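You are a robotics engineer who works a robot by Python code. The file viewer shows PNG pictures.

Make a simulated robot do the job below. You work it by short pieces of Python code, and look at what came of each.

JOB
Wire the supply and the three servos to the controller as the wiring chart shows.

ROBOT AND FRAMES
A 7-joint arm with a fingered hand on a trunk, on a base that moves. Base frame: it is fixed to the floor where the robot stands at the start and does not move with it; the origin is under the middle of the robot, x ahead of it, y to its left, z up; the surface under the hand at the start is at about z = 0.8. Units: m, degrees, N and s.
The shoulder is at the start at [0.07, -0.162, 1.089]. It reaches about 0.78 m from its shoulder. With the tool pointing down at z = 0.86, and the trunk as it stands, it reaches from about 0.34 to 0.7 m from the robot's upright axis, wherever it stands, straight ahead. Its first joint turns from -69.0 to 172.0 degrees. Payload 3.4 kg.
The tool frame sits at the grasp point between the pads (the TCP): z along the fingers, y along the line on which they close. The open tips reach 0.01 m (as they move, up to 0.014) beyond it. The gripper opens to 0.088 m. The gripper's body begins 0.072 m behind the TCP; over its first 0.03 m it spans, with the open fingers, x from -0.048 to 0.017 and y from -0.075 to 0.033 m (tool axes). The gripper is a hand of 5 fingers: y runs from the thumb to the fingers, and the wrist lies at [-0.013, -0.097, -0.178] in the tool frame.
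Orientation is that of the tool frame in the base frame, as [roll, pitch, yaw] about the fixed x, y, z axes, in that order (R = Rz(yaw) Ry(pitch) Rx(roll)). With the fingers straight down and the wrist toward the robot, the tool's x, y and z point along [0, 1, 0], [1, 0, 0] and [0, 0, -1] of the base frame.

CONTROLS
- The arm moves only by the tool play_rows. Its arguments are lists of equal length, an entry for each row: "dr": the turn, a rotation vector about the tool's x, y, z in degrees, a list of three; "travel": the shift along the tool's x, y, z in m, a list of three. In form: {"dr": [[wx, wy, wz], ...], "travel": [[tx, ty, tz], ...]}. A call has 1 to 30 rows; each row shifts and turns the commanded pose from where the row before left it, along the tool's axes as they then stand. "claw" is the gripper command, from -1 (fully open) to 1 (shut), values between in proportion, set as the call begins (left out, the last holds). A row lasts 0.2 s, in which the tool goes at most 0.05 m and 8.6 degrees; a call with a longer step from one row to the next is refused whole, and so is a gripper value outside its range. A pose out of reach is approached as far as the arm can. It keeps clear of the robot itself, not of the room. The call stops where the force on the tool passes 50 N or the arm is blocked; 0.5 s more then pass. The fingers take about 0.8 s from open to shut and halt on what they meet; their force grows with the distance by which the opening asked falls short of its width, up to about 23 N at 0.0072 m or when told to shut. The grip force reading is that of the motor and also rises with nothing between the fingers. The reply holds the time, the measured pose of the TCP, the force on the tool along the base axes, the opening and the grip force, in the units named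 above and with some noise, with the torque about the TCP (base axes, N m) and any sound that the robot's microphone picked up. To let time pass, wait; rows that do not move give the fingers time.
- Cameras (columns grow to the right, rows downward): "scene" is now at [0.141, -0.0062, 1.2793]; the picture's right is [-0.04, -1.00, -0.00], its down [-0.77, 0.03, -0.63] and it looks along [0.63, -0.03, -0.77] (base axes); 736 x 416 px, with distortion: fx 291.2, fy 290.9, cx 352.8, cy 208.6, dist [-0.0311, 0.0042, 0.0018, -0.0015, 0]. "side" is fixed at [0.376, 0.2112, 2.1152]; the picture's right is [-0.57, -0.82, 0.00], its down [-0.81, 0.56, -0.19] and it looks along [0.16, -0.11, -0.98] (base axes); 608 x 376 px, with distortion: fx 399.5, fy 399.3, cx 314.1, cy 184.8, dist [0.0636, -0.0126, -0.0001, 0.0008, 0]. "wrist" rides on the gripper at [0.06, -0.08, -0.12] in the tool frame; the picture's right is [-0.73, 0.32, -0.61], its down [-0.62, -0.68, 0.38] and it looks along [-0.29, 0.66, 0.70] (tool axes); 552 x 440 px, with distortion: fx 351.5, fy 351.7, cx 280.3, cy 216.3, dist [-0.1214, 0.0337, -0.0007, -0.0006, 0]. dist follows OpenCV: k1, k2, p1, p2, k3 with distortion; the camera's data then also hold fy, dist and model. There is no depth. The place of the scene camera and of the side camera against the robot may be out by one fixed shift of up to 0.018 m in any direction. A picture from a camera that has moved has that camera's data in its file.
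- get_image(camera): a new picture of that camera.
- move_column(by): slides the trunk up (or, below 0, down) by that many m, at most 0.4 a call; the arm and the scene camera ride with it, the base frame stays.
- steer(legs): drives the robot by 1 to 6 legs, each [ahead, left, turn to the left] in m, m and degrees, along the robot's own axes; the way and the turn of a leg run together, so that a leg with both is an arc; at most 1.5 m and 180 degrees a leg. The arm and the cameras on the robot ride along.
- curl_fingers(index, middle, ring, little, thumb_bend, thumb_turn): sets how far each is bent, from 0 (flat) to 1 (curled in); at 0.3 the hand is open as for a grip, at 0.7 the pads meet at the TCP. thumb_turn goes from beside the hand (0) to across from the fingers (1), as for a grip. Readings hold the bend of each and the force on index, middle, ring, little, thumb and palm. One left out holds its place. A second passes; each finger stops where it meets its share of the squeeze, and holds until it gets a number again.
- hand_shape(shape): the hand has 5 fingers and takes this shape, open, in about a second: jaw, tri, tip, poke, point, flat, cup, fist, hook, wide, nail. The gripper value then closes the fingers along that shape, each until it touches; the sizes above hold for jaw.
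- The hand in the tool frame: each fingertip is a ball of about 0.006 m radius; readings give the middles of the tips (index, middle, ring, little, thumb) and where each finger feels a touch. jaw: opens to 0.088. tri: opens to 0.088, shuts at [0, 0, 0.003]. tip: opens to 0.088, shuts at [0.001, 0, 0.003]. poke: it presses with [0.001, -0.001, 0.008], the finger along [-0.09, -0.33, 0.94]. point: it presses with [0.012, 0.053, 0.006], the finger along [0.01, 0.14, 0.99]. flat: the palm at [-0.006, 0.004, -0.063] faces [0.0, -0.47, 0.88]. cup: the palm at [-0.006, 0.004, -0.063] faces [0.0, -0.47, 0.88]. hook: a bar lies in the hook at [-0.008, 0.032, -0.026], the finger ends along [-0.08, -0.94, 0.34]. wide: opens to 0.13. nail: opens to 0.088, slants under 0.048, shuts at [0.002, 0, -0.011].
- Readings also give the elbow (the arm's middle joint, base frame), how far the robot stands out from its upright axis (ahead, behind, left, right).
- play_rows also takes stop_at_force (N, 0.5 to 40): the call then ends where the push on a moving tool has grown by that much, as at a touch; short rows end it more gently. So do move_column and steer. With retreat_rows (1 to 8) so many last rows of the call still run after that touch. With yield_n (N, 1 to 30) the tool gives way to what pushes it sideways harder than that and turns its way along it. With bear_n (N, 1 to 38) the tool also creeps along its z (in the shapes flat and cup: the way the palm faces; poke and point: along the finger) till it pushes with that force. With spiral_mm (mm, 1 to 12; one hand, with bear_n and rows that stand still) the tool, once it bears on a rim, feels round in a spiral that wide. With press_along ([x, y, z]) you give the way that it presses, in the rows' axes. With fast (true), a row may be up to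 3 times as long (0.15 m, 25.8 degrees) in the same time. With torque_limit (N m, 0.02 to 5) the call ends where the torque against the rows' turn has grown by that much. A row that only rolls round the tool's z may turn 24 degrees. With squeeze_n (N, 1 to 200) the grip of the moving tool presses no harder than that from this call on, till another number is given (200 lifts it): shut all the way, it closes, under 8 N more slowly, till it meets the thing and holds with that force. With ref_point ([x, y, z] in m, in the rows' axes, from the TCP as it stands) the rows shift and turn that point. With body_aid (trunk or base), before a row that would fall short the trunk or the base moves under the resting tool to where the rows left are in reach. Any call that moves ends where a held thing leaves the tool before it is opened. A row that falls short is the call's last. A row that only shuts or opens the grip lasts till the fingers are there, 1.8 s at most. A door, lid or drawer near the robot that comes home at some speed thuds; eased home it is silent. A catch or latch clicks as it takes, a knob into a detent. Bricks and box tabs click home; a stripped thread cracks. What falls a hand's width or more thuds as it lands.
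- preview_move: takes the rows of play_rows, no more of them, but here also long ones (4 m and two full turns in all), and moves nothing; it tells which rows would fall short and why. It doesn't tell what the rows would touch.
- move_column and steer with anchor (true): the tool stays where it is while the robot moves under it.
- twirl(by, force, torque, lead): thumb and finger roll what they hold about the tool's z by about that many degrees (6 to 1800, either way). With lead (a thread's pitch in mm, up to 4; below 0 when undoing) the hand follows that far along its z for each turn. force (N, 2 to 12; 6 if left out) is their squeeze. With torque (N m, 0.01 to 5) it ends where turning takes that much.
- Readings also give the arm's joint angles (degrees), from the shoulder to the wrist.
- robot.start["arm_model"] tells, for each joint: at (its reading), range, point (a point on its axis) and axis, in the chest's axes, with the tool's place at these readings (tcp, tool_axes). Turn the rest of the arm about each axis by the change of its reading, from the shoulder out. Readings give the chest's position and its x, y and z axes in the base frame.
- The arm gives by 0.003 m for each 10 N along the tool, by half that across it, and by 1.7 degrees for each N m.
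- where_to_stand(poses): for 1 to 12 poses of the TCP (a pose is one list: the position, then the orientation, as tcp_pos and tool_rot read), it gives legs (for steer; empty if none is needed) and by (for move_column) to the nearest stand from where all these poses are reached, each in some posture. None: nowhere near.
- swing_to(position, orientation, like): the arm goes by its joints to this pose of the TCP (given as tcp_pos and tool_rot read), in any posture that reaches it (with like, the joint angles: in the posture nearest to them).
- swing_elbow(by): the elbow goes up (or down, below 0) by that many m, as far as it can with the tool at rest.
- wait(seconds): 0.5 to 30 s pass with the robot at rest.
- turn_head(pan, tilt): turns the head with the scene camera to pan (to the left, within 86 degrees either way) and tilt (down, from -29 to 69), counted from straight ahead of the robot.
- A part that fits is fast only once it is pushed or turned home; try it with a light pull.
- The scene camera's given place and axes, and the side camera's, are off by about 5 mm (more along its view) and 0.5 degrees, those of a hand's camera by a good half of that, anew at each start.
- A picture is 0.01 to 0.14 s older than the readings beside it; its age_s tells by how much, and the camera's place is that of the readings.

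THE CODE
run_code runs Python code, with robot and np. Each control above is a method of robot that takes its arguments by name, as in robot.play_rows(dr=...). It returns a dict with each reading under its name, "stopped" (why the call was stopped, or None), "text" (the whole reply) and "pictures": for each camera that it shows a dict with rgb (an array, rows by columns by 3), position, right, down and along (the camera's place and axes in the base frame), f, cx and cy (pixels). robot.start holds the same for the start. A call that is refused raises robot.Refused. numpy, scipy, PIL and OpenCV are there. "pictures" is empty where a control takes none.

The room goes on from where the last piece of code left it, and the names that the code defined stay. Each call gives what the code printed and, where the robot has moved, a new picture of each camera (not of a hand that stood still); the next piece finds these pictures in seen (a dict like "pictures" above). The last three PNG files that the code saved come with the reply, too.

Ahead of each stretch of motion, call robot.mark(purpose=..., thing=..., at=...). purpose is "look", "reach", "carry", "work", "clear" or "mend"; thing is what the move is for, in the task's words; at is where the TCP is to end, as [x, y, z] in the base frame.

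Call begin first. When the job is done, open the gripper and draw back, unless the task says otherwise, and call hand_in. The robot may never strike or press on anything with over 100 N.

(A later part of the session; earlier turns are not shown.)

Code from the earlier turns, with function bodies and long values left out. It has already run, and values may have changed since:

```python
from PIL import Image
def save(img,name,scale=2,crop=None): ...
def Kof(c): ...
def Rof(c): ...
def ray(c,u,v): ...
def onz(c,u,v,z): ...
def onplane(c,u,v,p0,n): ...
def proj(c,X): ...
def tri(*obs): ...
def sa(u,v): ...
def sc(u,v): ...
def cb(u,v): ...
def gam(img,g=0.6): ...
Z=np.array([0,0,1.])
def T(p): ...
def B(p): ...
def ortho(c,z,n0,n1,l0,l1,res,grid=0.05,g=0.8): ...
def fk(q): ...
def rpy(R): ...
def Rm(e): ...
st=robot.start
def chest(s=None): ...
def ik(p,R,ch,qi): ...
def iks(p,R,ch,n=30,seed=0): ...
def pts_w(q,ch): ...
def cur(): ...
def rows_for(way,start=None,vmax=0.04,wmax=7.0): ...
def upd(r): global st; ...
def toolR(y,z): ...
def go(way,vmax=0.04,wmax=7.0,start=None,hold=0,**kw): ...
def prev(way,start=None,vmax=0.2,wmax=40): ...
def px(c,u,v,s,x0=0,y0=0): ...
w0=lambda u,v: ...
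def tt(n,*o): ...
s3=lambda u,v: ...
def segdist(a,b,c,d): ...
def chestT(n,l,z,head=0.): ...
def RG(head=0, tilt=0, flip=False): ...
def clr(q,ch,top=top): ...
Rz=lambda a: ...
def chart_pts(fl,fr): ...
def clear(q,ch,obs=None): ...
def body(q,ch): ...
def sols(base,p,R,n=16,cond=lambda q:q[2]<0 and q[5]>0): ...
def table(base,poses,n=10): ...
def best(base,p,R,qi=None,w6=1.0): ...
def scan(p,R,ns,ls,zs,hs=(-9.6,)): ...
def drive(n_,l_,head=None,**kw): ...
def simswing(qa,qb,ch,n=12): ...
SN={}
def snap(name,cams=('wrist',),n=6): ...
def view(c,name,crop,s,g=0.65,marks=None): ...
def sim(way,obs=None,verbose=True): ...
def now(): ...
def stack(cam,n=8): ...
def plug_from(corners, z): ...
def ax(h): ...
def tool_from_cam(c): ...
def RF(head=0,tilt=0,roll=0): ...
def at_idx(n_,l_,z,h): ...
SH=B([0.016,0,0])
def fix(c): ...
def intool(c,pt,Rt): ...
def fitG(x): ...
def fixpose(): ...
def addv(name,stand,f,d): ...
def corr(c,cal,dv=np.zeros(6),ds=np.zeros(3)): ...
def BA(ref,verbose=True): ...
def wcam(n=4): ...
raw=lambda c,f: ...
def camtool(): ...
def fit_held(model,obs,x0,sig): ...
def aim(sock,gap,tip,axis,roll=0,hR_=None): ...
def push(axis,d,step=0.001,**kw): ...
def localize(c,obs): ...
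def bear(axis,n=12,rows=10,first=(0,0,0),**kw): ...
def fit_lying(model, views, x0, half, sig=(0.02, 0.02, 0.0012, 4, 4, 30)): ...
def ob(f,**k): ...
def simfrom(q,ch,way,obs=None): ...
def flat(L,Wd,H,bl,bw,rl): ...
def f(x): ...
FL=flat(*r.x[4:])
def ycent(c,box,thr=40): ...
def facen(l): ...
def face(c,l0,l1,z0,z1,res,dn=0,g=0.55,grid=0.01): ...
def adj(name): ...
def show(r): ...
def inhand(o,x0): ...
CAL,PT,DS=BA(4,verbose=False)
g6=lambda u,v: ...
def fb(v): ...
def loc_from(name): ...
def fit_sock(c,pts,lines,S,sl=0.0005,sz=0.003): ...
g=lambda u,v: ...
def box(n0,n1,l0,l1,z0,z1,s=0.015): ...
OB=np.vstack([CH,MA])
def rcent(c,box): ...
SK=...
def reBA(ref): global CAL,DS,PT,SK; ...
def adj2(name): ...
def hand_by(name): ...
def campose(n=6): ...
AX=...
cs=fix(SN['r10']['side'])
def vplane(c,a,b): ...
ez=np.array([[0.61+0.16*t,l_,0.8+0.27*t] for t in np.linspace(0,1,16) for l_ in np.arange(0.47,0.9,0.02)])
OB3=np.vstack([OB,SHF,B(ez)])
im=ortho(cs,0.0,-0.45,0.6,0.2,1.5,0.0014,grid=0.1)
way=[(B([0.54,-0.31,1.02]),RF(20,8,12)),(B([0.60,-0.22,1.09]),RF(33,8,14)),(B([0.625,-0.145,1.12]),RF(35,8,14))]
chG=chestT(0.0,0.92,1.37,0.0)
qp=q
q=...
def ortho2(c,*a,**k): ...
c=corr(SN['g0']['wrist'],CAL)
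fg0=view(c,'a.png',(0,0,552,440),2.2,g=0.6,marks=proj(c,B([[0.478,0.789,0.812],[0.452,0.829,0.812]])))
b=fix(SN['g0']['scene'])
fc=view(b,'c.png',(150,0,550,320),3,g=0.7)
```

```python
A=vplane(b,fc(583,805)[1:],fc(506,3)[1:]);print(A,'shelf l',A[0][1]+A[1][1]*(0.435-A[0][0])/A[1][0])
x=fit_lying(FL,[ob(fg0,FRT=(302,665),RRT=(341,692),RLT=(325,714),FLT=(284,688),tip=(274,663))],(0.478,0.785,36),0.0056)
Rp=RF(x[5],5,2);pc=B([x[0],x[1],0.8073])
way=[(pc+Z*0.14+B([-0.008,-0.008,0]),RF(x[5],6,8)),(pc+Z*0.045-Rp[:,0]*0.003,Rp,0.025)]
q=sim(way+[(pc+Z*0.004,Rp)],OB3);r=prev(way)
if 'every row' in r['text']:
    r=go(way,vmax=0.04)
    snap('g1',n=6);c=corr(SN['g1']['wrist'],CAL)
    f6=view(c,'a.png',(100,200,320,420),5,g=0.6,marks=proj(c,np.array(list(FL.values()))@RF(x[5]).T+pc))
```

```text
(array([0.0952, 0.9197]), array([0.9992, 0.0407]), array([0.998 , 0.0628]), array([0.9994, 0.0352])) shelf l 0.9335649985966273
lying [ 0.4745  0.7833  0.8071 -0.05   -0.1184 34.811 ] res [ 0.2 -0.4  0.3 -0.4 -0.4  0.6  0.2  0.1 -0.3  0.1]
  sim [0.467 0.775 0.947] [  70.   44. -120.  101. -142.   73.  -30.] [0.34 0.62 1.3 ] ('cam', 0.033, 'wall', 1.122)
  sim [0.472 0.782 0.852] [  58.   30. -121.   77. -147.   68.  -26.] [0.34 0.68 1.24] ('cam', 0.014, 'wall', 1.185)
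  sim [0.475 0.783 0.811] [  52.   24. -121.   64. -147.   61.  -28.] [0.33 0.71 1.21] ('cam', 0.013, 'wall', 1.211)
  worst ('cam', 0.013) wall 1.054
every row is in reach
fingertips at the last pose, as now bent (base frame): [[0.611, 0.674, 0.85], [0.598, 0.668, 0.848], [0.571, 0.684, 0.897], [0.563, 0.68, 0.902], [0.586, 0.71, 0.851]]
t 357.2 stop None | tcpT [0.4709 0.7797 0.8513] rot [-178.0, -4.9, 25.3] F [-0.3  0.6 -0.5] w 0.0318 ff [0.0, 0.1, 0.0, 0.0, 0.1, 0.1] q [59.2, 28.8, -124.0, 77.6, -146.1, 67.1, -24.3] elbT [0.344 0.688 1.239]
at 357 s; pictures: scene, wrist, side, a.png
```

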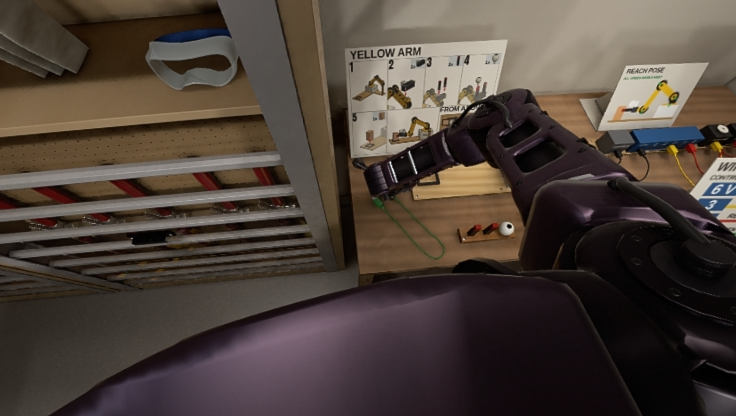

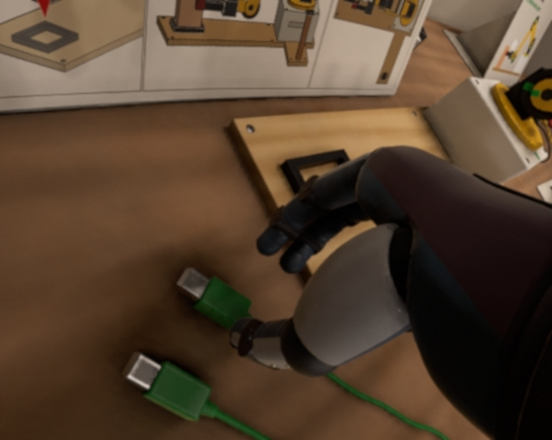

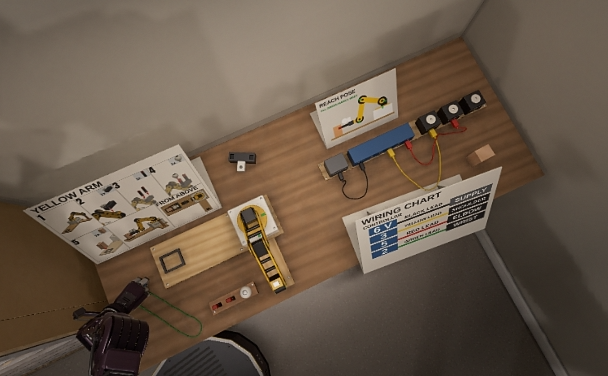

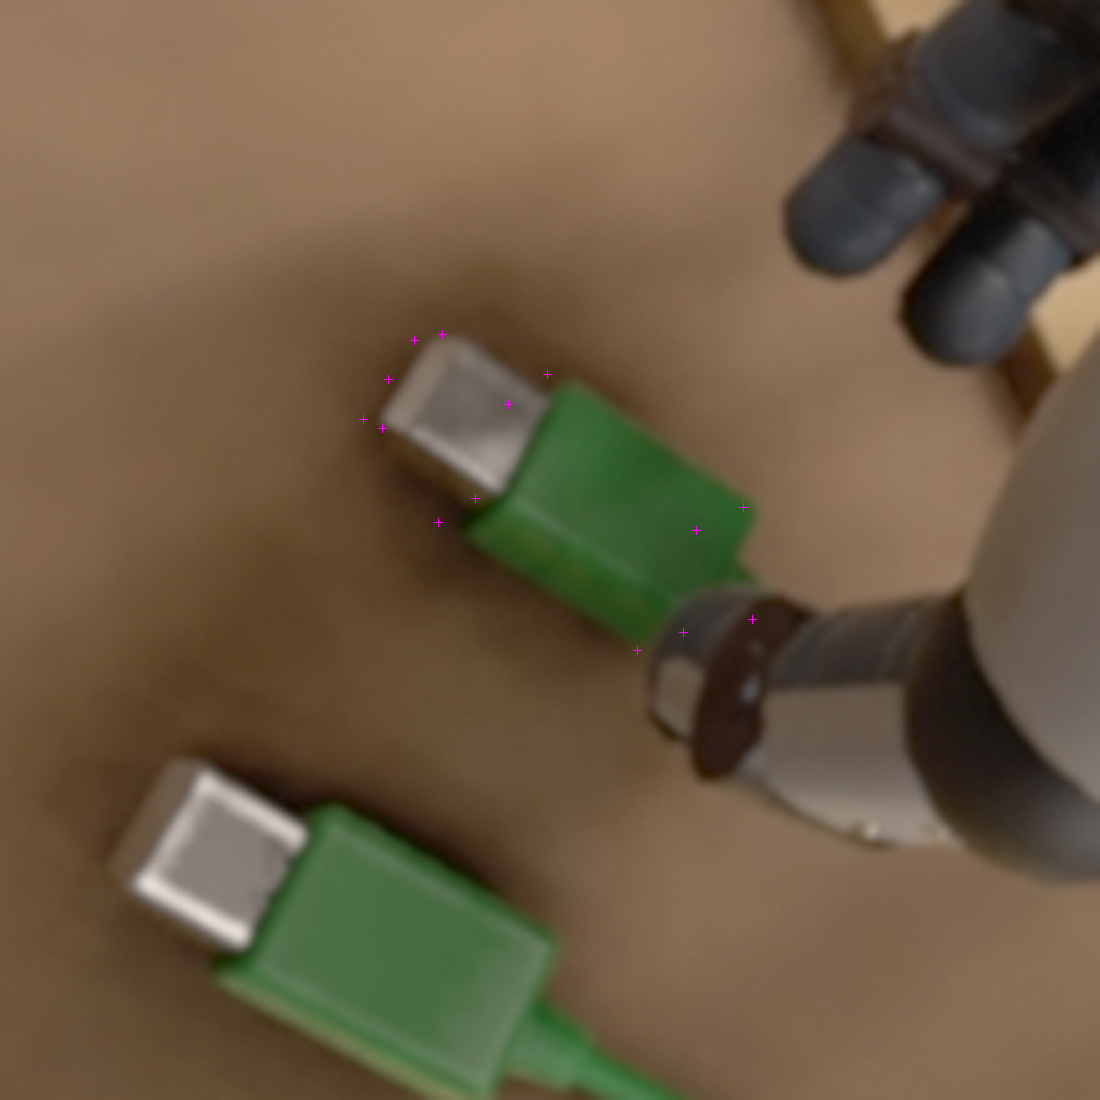

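```python
SHF=box(0.42,0.83,0.93,0.93,0.8,1.8,0.02);OB3=np.vstack([OB,SHF,B(ez)])
x=fit_lying(FL,[ob(f6,FRT=(568,373),RRT=(762,513),FLT=(498,498),FLB=(462,530),RLB=(640,648),bTL=(398,430),bTR=(460,337))],(0.4745,0.783,35),0.0056)
Rp=RF(x[5],5,1);pc=B([x[0],x[1],0.8073])
pg=pc-Rp@np.array([0.004,-0.001,0.0048]);print(T(pg))
ct=camtool();Rt=Rof(c)@Rof(ct).T;pt=c['position']-Rt@ct['position'];print(T(pt))
r=go([(pg+Z*0.01,Rp,0.012),(pg+Z*0.001,Rp,0.004)],start=(pt,Rt))
c=wcam(4);f2=view(c,'a.png',(170,200,330,360),6,g=0.5);print(clear(np.array(st['joint angles']),chest(),OB3))
```

```text
lying [ 0.4736  0.7816  0.8071  0.1646  1.4713 34.6561] res [-0.4  0.9 -0.9 -0.4 -0.6  0.4 -1.4 -1.3  2.   0.8  1.  -0.1  0.4 -0.2]
[0.4706 0.7783 0.8117]
[0.4701 0.7814 0.8513]
t 358.7 stop None | tcpT [0.4731 0.7764 0.8149] rot [-178.7, -4.7, 24.7] F [1.2 0.7 0.3] w 0.0318 ff [0.0, 0.1, 0.1, 0.1, 0.0, 0.0] q [54.9, 25.0, -124.1, 67.9, -146.2, 63.2, -24.8] elbT [0.336 0.703 1.21 ]
('cam', 0.036, 'wall', 1.205)
at 359 s; pictures: scene, wrist, side, a.png
```

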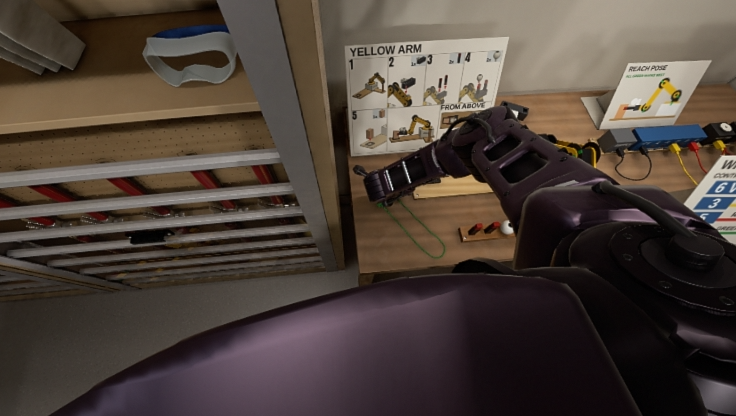

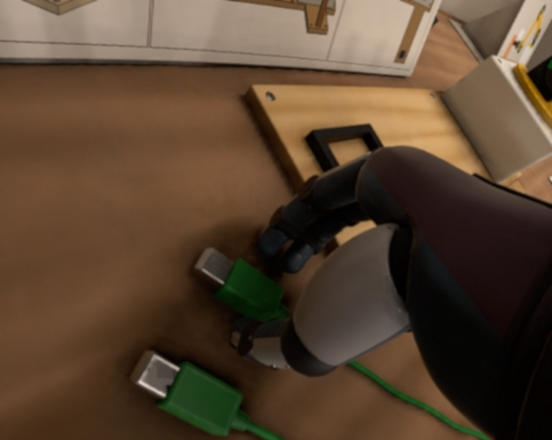

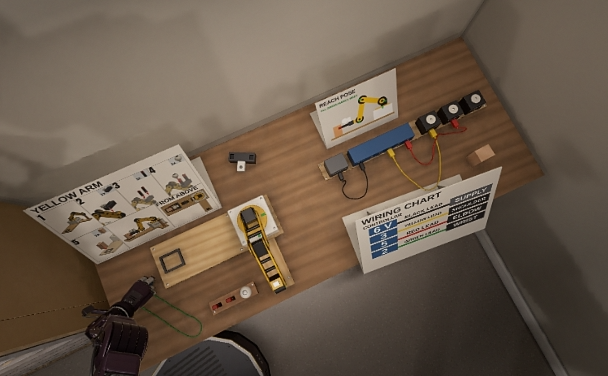

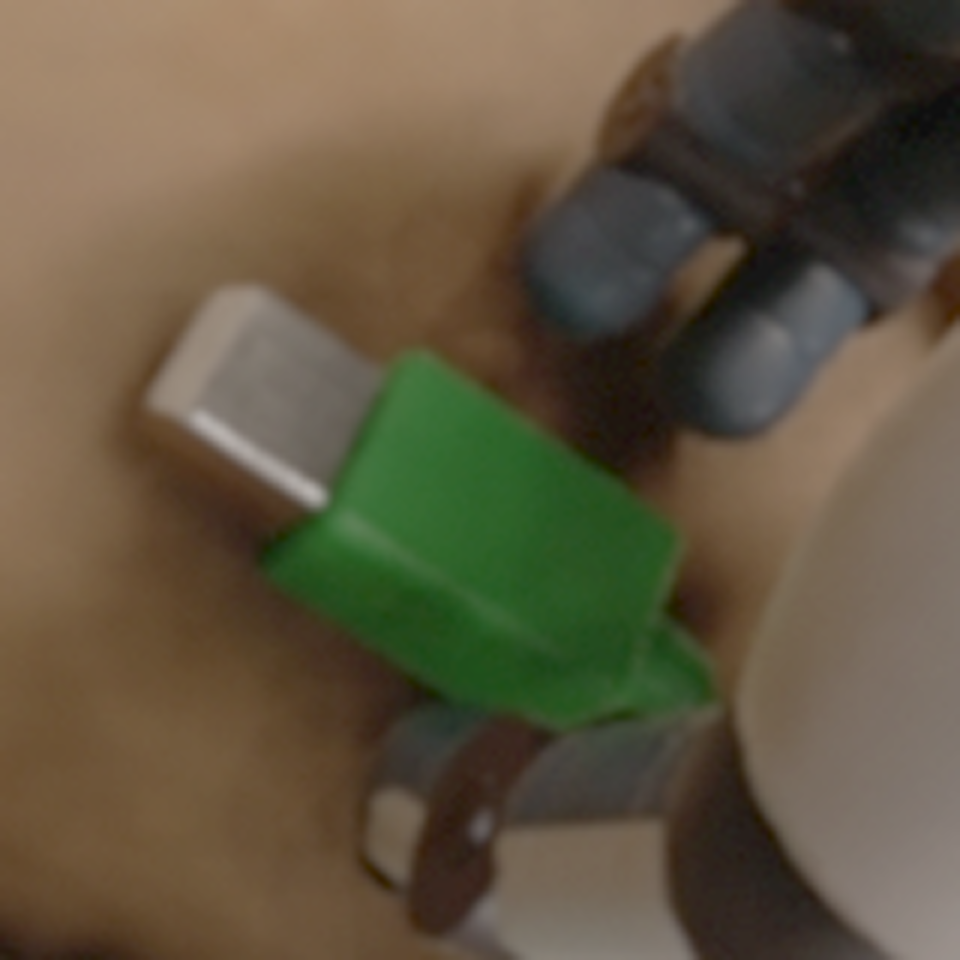

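```python
import inspect
print(FL)
print({k:np.round(T(v),4) for k,v in SK.items()})
print(AX)
```

```text
{'FRT': (np.float64(0.012798970382144385), np.float64(0.0077273587083898886), np.float64(-0.005629384212045526)), 'FLT': (np.float64(0.012798970382144385), np.float64(-0.0077273587083898886), np.float64(-0.005629384212045526)), 'RRT': (np.float64(-0.012798970382144385), np.float64(0.0077273587083898886), np.float64(-0.005629384212045526)), 'RLT': (np.float64(-0.012798970382144385), np.float64(-0.0077273587083898886), np.float64(-0.005629384212045526)), 'FLB': (np.float64(0.012798970382144385), np.float64(-0.0077273587083898886), np.float64(0.005629384212045526)), 'FRB': (np.float64(0.012798970382144385), np.float64(0.0077273587083898886), np.float64(0.005629384212045526)), 'RLB': (np.float64(-0.012798970382144385), np.float64(-0.0077273587083898886), np.float64(0.005629384212045526)), 'RRB': (np.float64(-0.012798970382144385), np.float64(0.0077273587083898886), np.float64(0.005629384212045526)), 'tip': (np.float64(0.025693836945944827), 0, 0), 'tipR': (np.float64(0.025693836945944827), np.float64(0.0051117587608679954), 0), 'tipL': (np.float64(0.025693836945944827), np.float64(-0.0051117587608679954), 0), 'rel': (np.float64(-0.02115867740531201), 0, 0), 'bTL': (np.float64(0.023951810563410492), np.float64(-0.006022462141909657), np.float64(-0.003144650992693847)), 'bTR': (np.float64(0.023951810563410492), np.float64(0.006022462141909657), np.float64(-0.003144650992693847))}
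{'s2': array([ 0.5554, -0.081 ,  0.8355]), 's5': array([ 0.5567, -0.1794,  0.8354]), 'SB': array([ 0.5594, -0.3515,  0.8355]), 'SD': array([ 0.5604, -0.4334,  0.8356])}
[ 0.9933 -0.0316  0.1115]
at 359 s; pictures: none, as the robot has not moved
```

```python
d,pt,Rt=inhand(ob(f2,FRT=(415,340),RRT=(688,535),FLT=(328,510),FLB=(260,565),RLT=(618,695),bTL=(190,412),bTR=(262,285)),(0.4736,0.7816,35))
e=d-np.array([0.004,-0.001,0.0048]);print(e)
print(st['text'])
c=f2(0,0)[0]; print(f2(0,0)[1:],f2(800,800)[1:])
Image.fromarray(gam(c['rgb'],0.65)).resize((1104,880)).save('w.png')
```

```text
lying [ 0.4743  0.7814  0.8067  2.6401 -0.4792 34.7369] res [-0.2  0.1 -0.  -0.9 -0.2  0.  -0.1 -0.9  0.9  1.6 -0.4  0.1  0.2 -0.2]
tcp by cam [0.4721 0.7773 0.8135] plug in tool [ 0.0036 -0.002   0.0072] [ 0.9966 -0.0044  0.0818]
[-0.0004 -0.001   0.0024]
clock: 358.7
tcp_pos: [0.5965, 0.6862, 0.8149]
tool_rot: [-178.7, -4.7, 24.7]
wrist_force: [1.3, 0.5, 0.3]
wrist_torque: [0.0, 0.03, 0.02]
width: 0.0318
finger_force: 0.1
shape: tri
bend: [0.56, 0.56, 0.95, 0.96, 0.56, 1.0]
finger forces: [0.0, 0.1, 0.1, 0.1, 0.0, 0.0]
fingertips: [[0.0067, 0.0209, 0.0025], [-0.0073, 0.0211, 0.0028], [-0.0214, -0.0063, -0.0457], [-0.0299, -0.0073, -0.0514], [-0.001, -0.0215, 0.0028]]
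joint angles: [54.9, 25.0, -124.1, 67.9, -146.2, 63.2, -24.8]
elbow: [0.4485, 0.6365, 1.2102]
joints allow a turn about the tool's z of: [60.0, -20.0]
trunk travel left (down, up): [-0.876, 0.064]
robot x, y, heading: [0.144, 0.9052, 1.2]
stands out: [0.477, 0.261, 0.261, 0.349]
chest position: [0.1473, 0.9025, 1.3894]
chest axes: [[0.9999, 0.0164, -0.0007], [-0.0164, 0.9999, 0.0014], [0.0007, -0.0014, 1.0]]
head pan, tilt: [-15.0, 66.0]
(169.58333333333334, 199.58333333333334) (302.91666666666663, 332.91666666666663)
at 359 s; pictures: w.png
```

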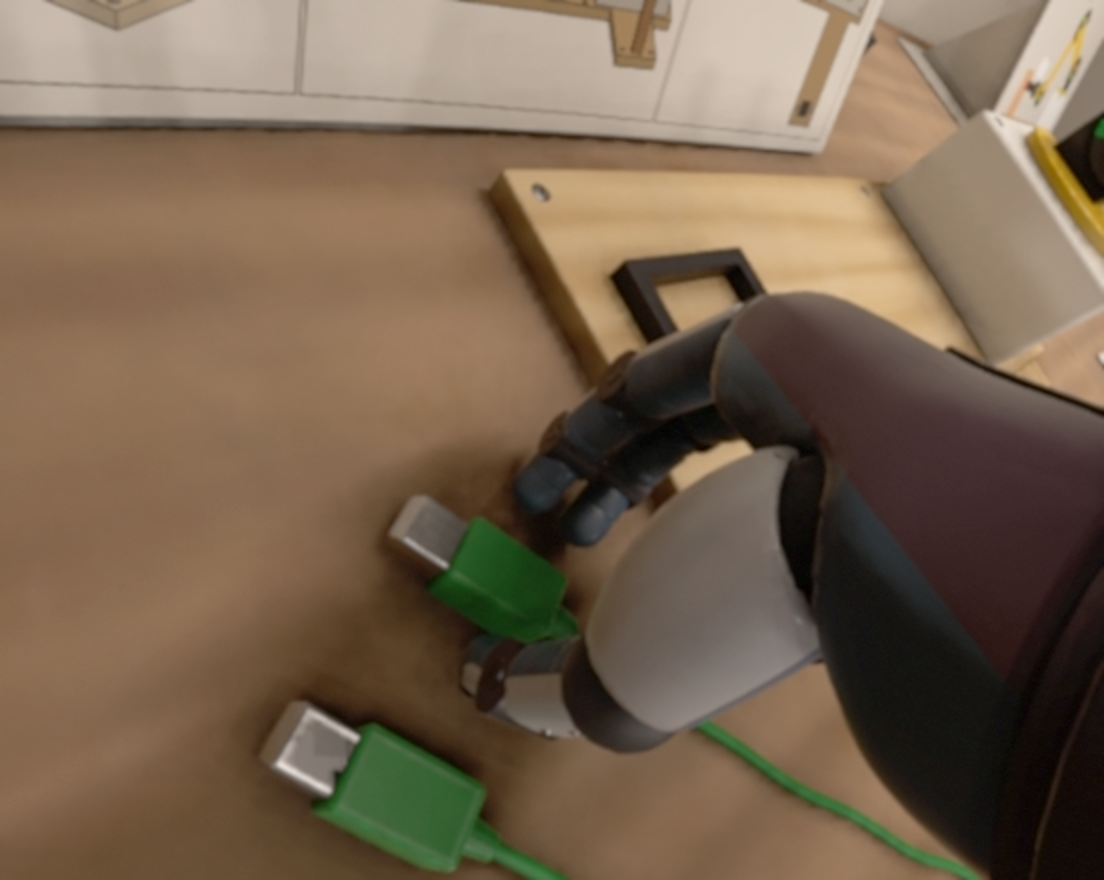

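```python
r=robot.play_rows(dr=[[0,0,0]]*5,travel=[e.tolist()]+[[0,0,0]]*4,claw=1,squeeze_n=14);upd(r)
c=wcam(6); f2=view(c,'z.png',(170,200,320,350),6)
print(r['finger forces'],r['fingertips'],r['width'])
```

```text
t 360.1 stop None | tcpT [0.4725 0.7772 0.8105] rot [-178.8, -4.7, 24.8] F [ 0.4  0.2 -0.1] w 0.0126 ff [6.3, 5.5, 0.0, 0.0, 11.9, 0.0] q [54.5, 24.6, -124.1, 67.3, -146.3, 63.0, -24.6] elbT [0.333 0.704 1.206]
[6.3, 5.5, 0.0, 0.0, 11.9, 0.0] [[0.0071, 0.0101, 0.0038], [-0.0078, 0.0111, 0.0027], [-0.0206, -0.0057, -0.0487], [-0.0297, -0.007, -0.0538], [0.0004, -0.0133, 0.002]] 0.0126
at 360 s; pictures: scene, wrist, side, z.png
```

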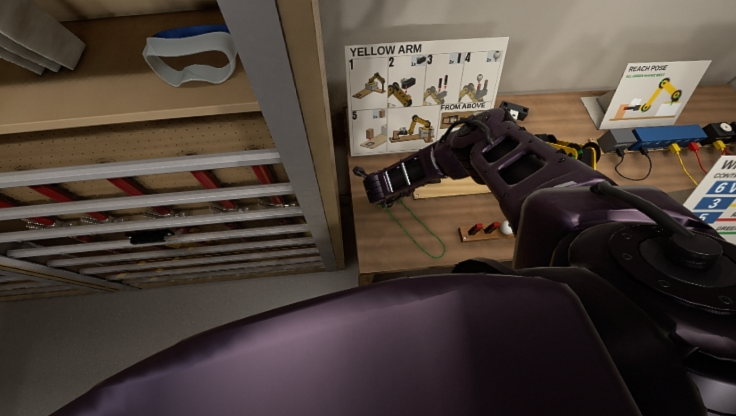

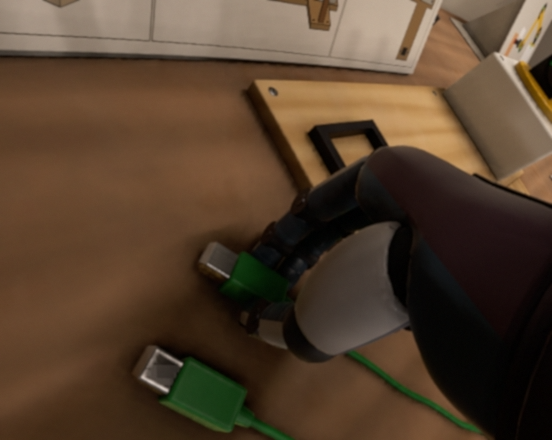

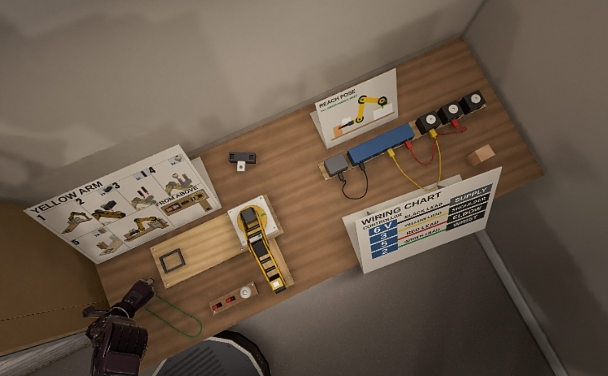

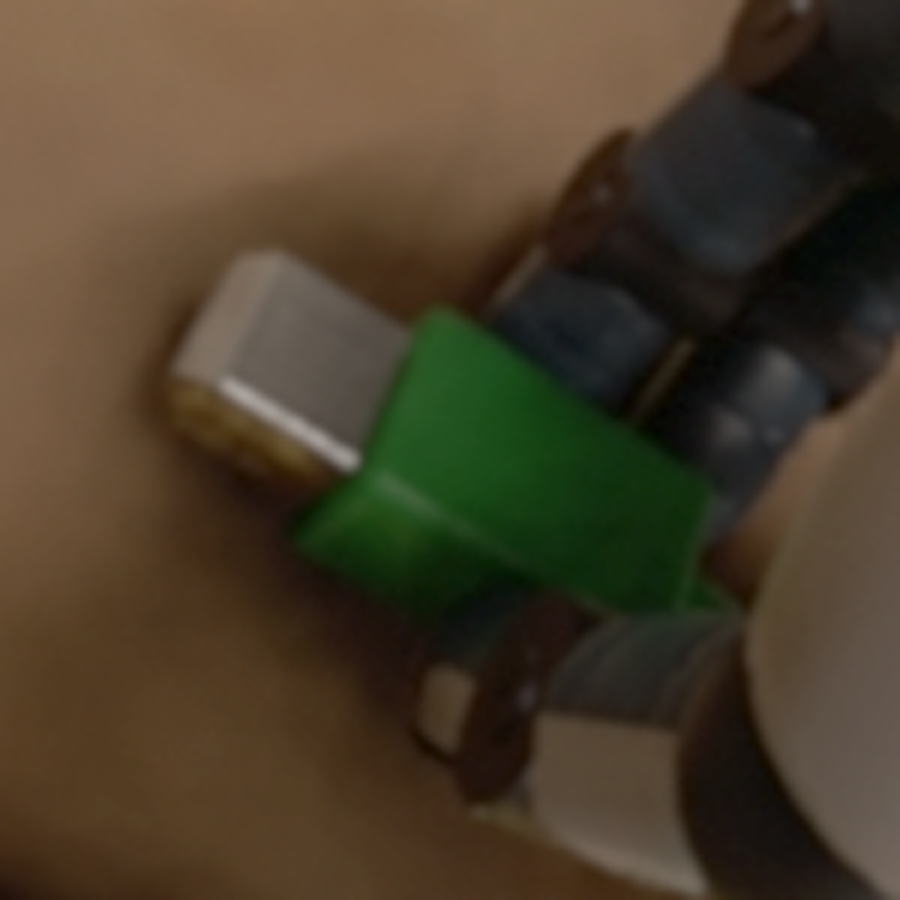

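```python
o=ob(f2,FRT=(440,305),RRT=(712,485),FLT=(365,470),FLB=(292,540),bTL=(222,380),bTR=(280,255))[1]
hp,hR=fit_held(FL,o,[0.004,-0.001,0.004,0,-5,0],np.array([.003,.002,.003,8,8,8]))
way=[(B([0.475,0.785,0.86]),RF(35,5,5),0.015),(B([0.475,0.77,1.0]),RF(37,6,10),0.03),(B([0.49,0.76,1.25]),RF(48,15,0),0.04),(B([0.54,0.71,1.41]),RF(55,30,-20),0.035),(B([0.60,0.58,1.45]),RF(55,32,-25),0.025),(B([0.61,0.44,1.45]),RF(55,32,-25),0.025)]
sim(way,OB3)
_=prev([w[:2] for w in way])
```

```text
held [ 0.004  -0.0003  0.0036  7.3898 -5.0677 -2.6097] res [-0.8  0.1  0.4  0.2  0.5  0.2 -0.2 -0.7 -0.3  0.2  0.3  0.   0.   0.4 -0.1  0.9 -0.  -0.3]
  tip [ 0.0296 -0.0014  0.0059] axis [ 0.9951 -0.0454  0.0883]
  sim [0.475 0.785 0.86 ] [  62.   31. -123.   81. -144.   66.  -27.] [0.35 0.68 1.25] ('cam', 0.036, 'wall', 1.176)
  sim [0.475 0.77  1.   ] [  81.   49. -122.  110. -136.   73.  -36.] [0.34 0.6  1.34] ('cam', 0.061, 'wall', 1.098)
  sim [0.49 0.76 1.25] [ 131.   59. -132.  132. -118.   81.  -50.] [0.28 0.55 1.49] ('cam', 0.072, 'wall', 1.048)
  sim [0.54 0.71 1.41] [ 152.   66. -133.  126. -125.   80.  -61.] [0.22 0.52 1.51] ('cam', 0.121, 'wall', 1.015)
  sim [0.6  0.58 1.45] [ 155.   76. -135.  103. -127.   66.  -85.] [0.2  0.49 1.47] ('cam', 0.245, 'wall', 0.992)
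  sim [0.61 0.44 1.45] [ 156.   81. -134.   78. -114.   51. -116.] [0.19 0.48 1.44] ('up', 0.306, 'wall', 0.933)
  worst ('cam', 0.036) wall 0.933
every row is in reach
fingertips at the last pose, as now bent (base frame): [[0.683, 0.331, 1.458], [0.674, 0.321, 1.45], [0.625, 0.324, 1.477], [0.616, 0.319, 1.475], [0.667, 0.345, 1.446]]
at 360 s; pictures: scene, wrist, side
```

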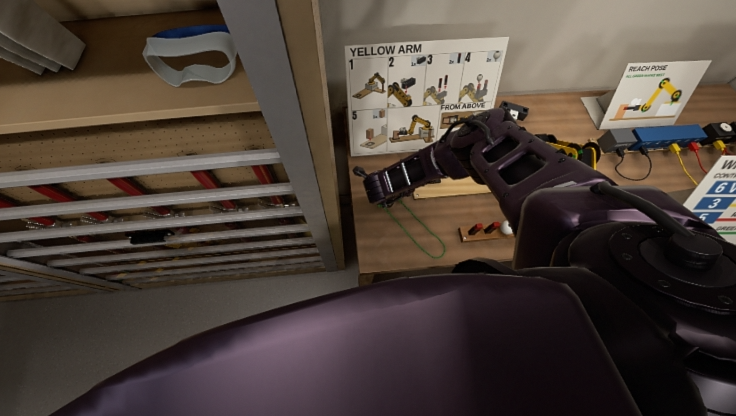

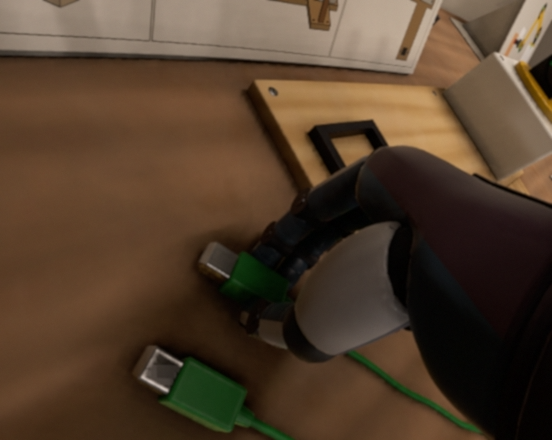

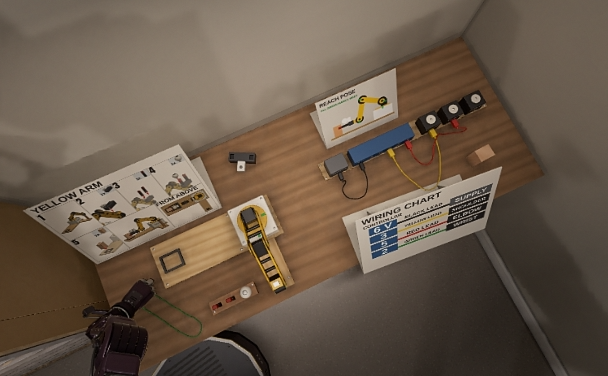

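```python
robot.mark(purpose='carry',thing='green lead',at=B([0.54,0.71,1.41]).tolist())
r=go(way[:4]);now()
view(stack('side',4),'s.png',(0,130,330,376),3.5)
```

```text
t 365.2 stop None | tcpT [0.5348 0.7108 1.4143] rot [159.3, -30.0, 46.1] F [ 0.1  0.  -0.1] w 0.0114 ff [7.2, 5.7, 0.0, 0.0, 12.7, 0.0] q [154.9, 65.2, -134.0, 126.8, -123.2, 80.6, -61.3] elbT [0.221 0.516 1.504]
  now ('up', 0.549, 'wall', 1.017)
at 368 s; pictures: scene, wrist, side, s.png
```

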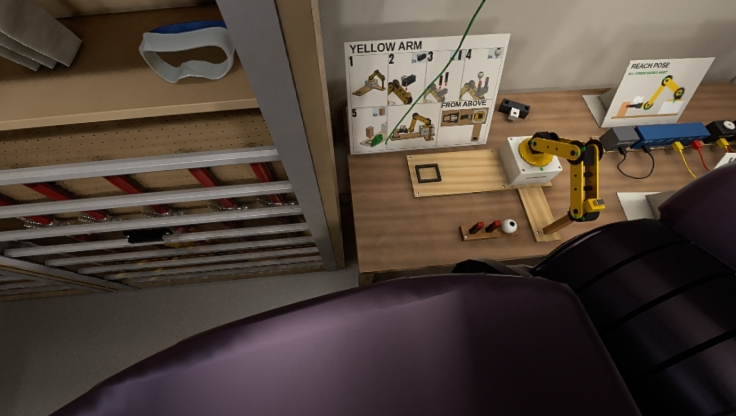

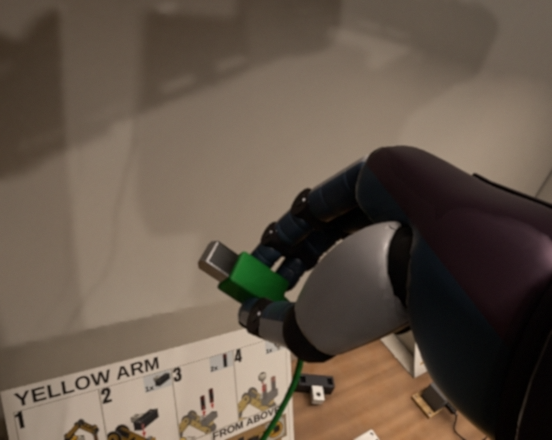

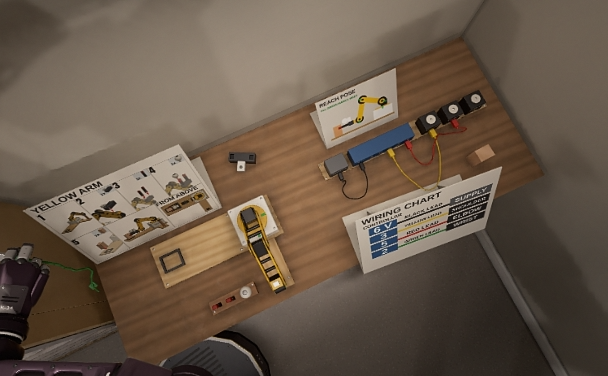

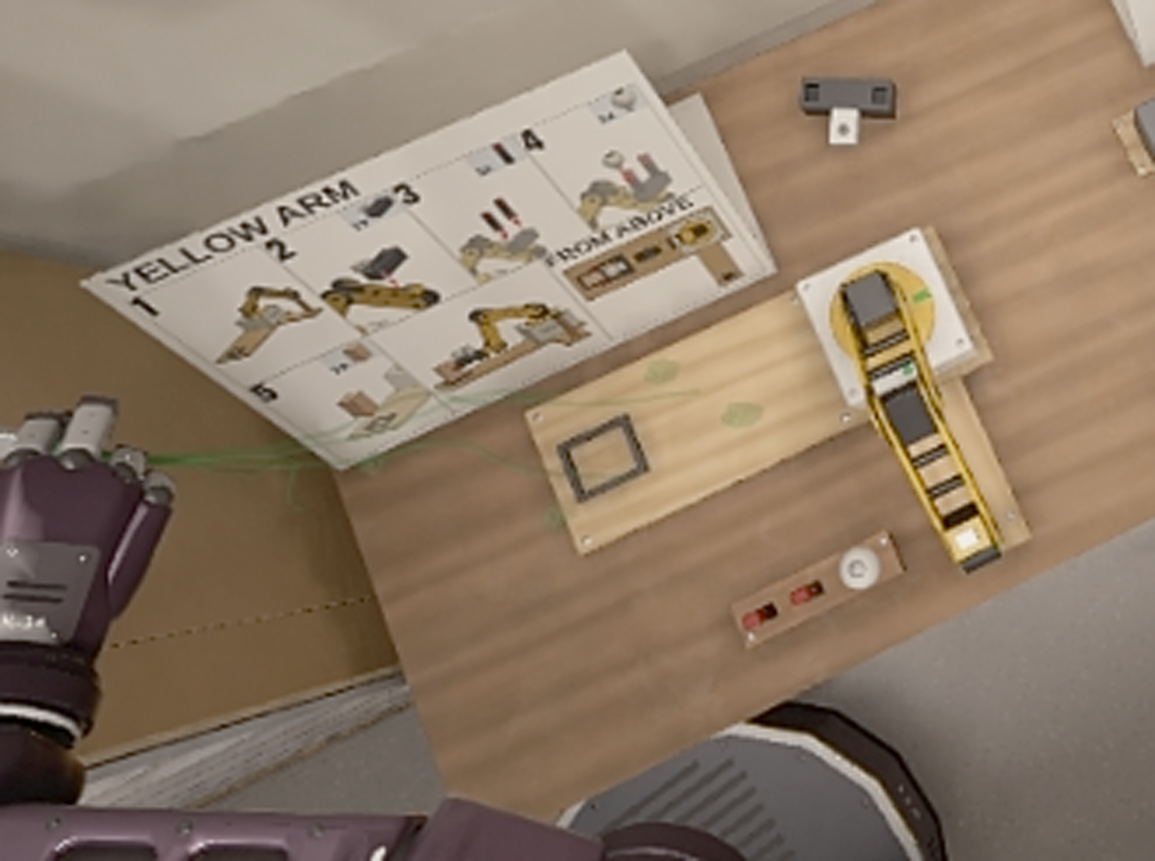

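```python
r=robot.wait(seconds=12);upd(r)
view(stack('side',6),'s.png',(0,130,330,376),3.5)
```

```text
t 382.7 stop None | tcpT [0.5345 0.7105 1.4138] rot [159.3, -30.0, 46.1] F [ 0.  -0.1 -0.1] w 0.0108 ff [7.1, 5.4, 0.0, 0.1, 12.7, 0.0] q [154.9, 65.3, -134.0, 126.9, -123.2, 80.7, -61.3] elbT [0.221 0.516 1.504]
at 386 s; pictures: scene, wrist, side, s.png
```

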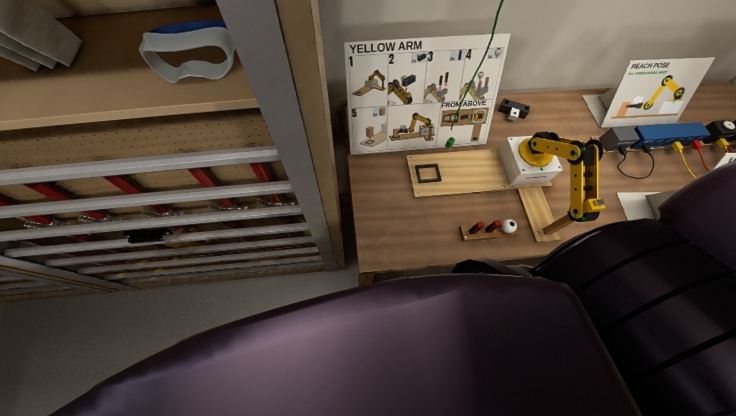

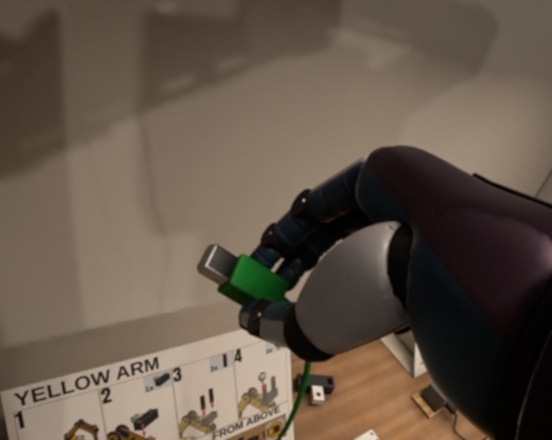

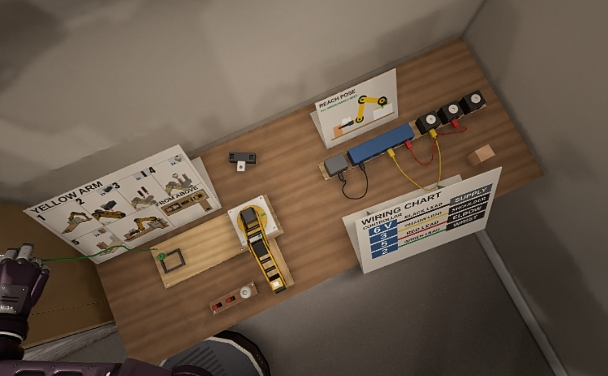

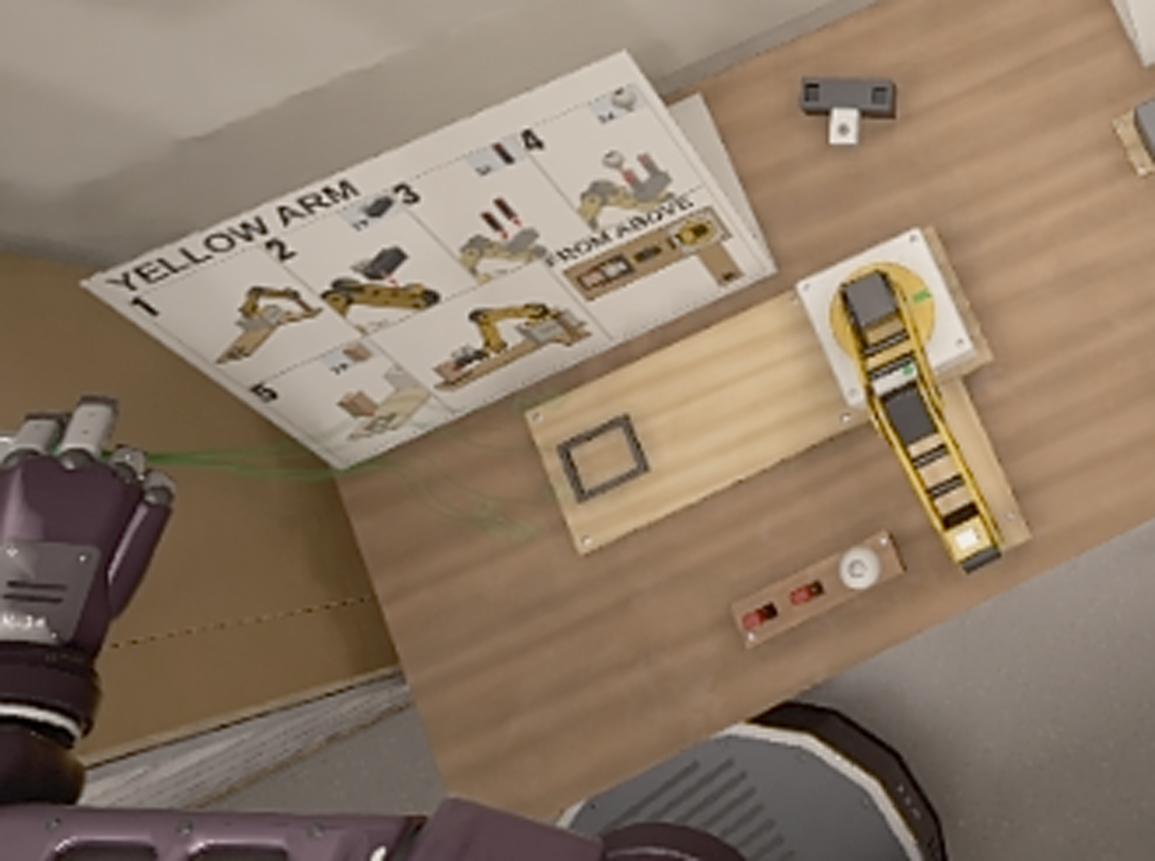

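```python
c=wcam(4); f2=view(c,'z.png',(170,200,320,350),6)
print(st['fingertips'],st['bend'])
```

```text
[[0.0071, 0.0101, 0.0038], [-0.0076, 0.0102, 0.0033], [-0.0212, -0.0044, -0.0546], [-0.0308, -0.0047, -0.0596], [-0.0008, -0.0129, 0.0015]] [0.67, 0.67, 1.0, 1.0, 0.64, 1.0]
at 391 s; pictures: z.png
```

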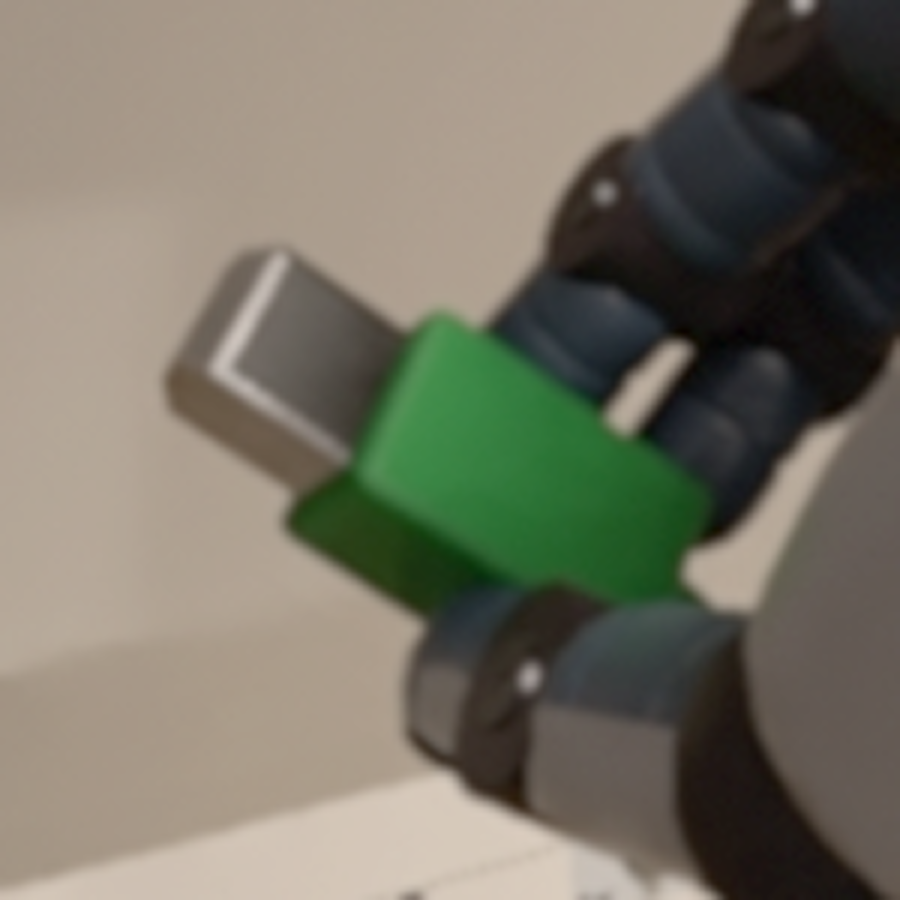

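```python
o=ob(f2,FRT=(440,308),RRT=(712,492),FLT=(355,468),FLB=(282,522),bTL=(212,368),bTR=(282,252))[1]
hp,hR=fit_held(FL,o,[0.004,-0.001,0.004,0,-5,0],np.array([.003,.002,.003,8,8,8]))
cs=robot.get_image(camera='scene')['pictures']['scene'];cd=robot.get_image(camera='side')['pictures']['side']
fs=view(cs,'a.png',(380,60,540,200),6);fd=view(cd,'b.png',(70,200,230,320),6)
```

```text
held [ 0.0041  0.      0.0045  3.919  -6.0615  0.0985] res [-0.7 -0.7  0.   0.4 -0.2 -0.1  0.2  0.6  0.1  0.6  0.5 -0.7  0.   0.5  0.2  0.5 -0.1  0. ]
  tip [0.0297 0.0001 0.0072] axis [0.9944 0.0017 0.1056]
at 394 s; pictures: a.png, b.png
```

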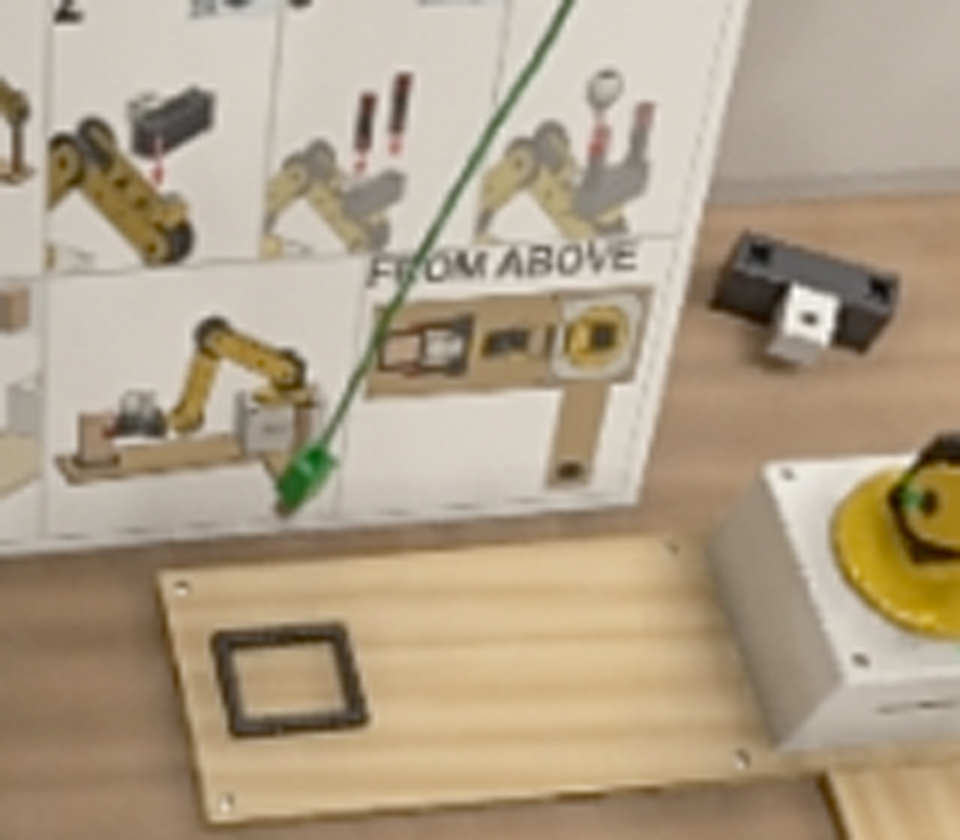

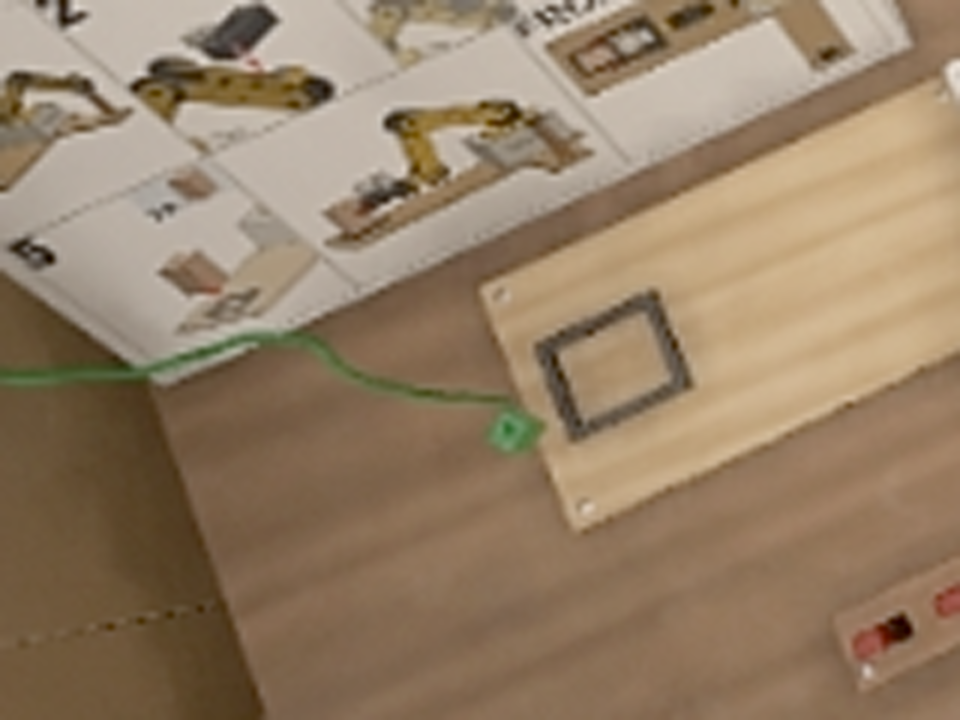

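```python
tt('hang',fs(305,478),fd(512,430))
a=fs(305,478);b=fd(512,430)
tt('hang fixed',(fix(a[0]),)+a[1:],(fix(b[0]),)+b[1:])
print(T(cur()[0]),SH)
```

```text
hang [0.5166 0.6892 0.9772] [0.0173, 0.0173]
hang fixed [0.5006 0.6892 0.9772] [0.0173, 0.0173]
[0.5345 0.7105 1.4138] [ 0.0158 -0.0027  0.    ]
at 394 s; pictures: none, as the robot has not moved
```

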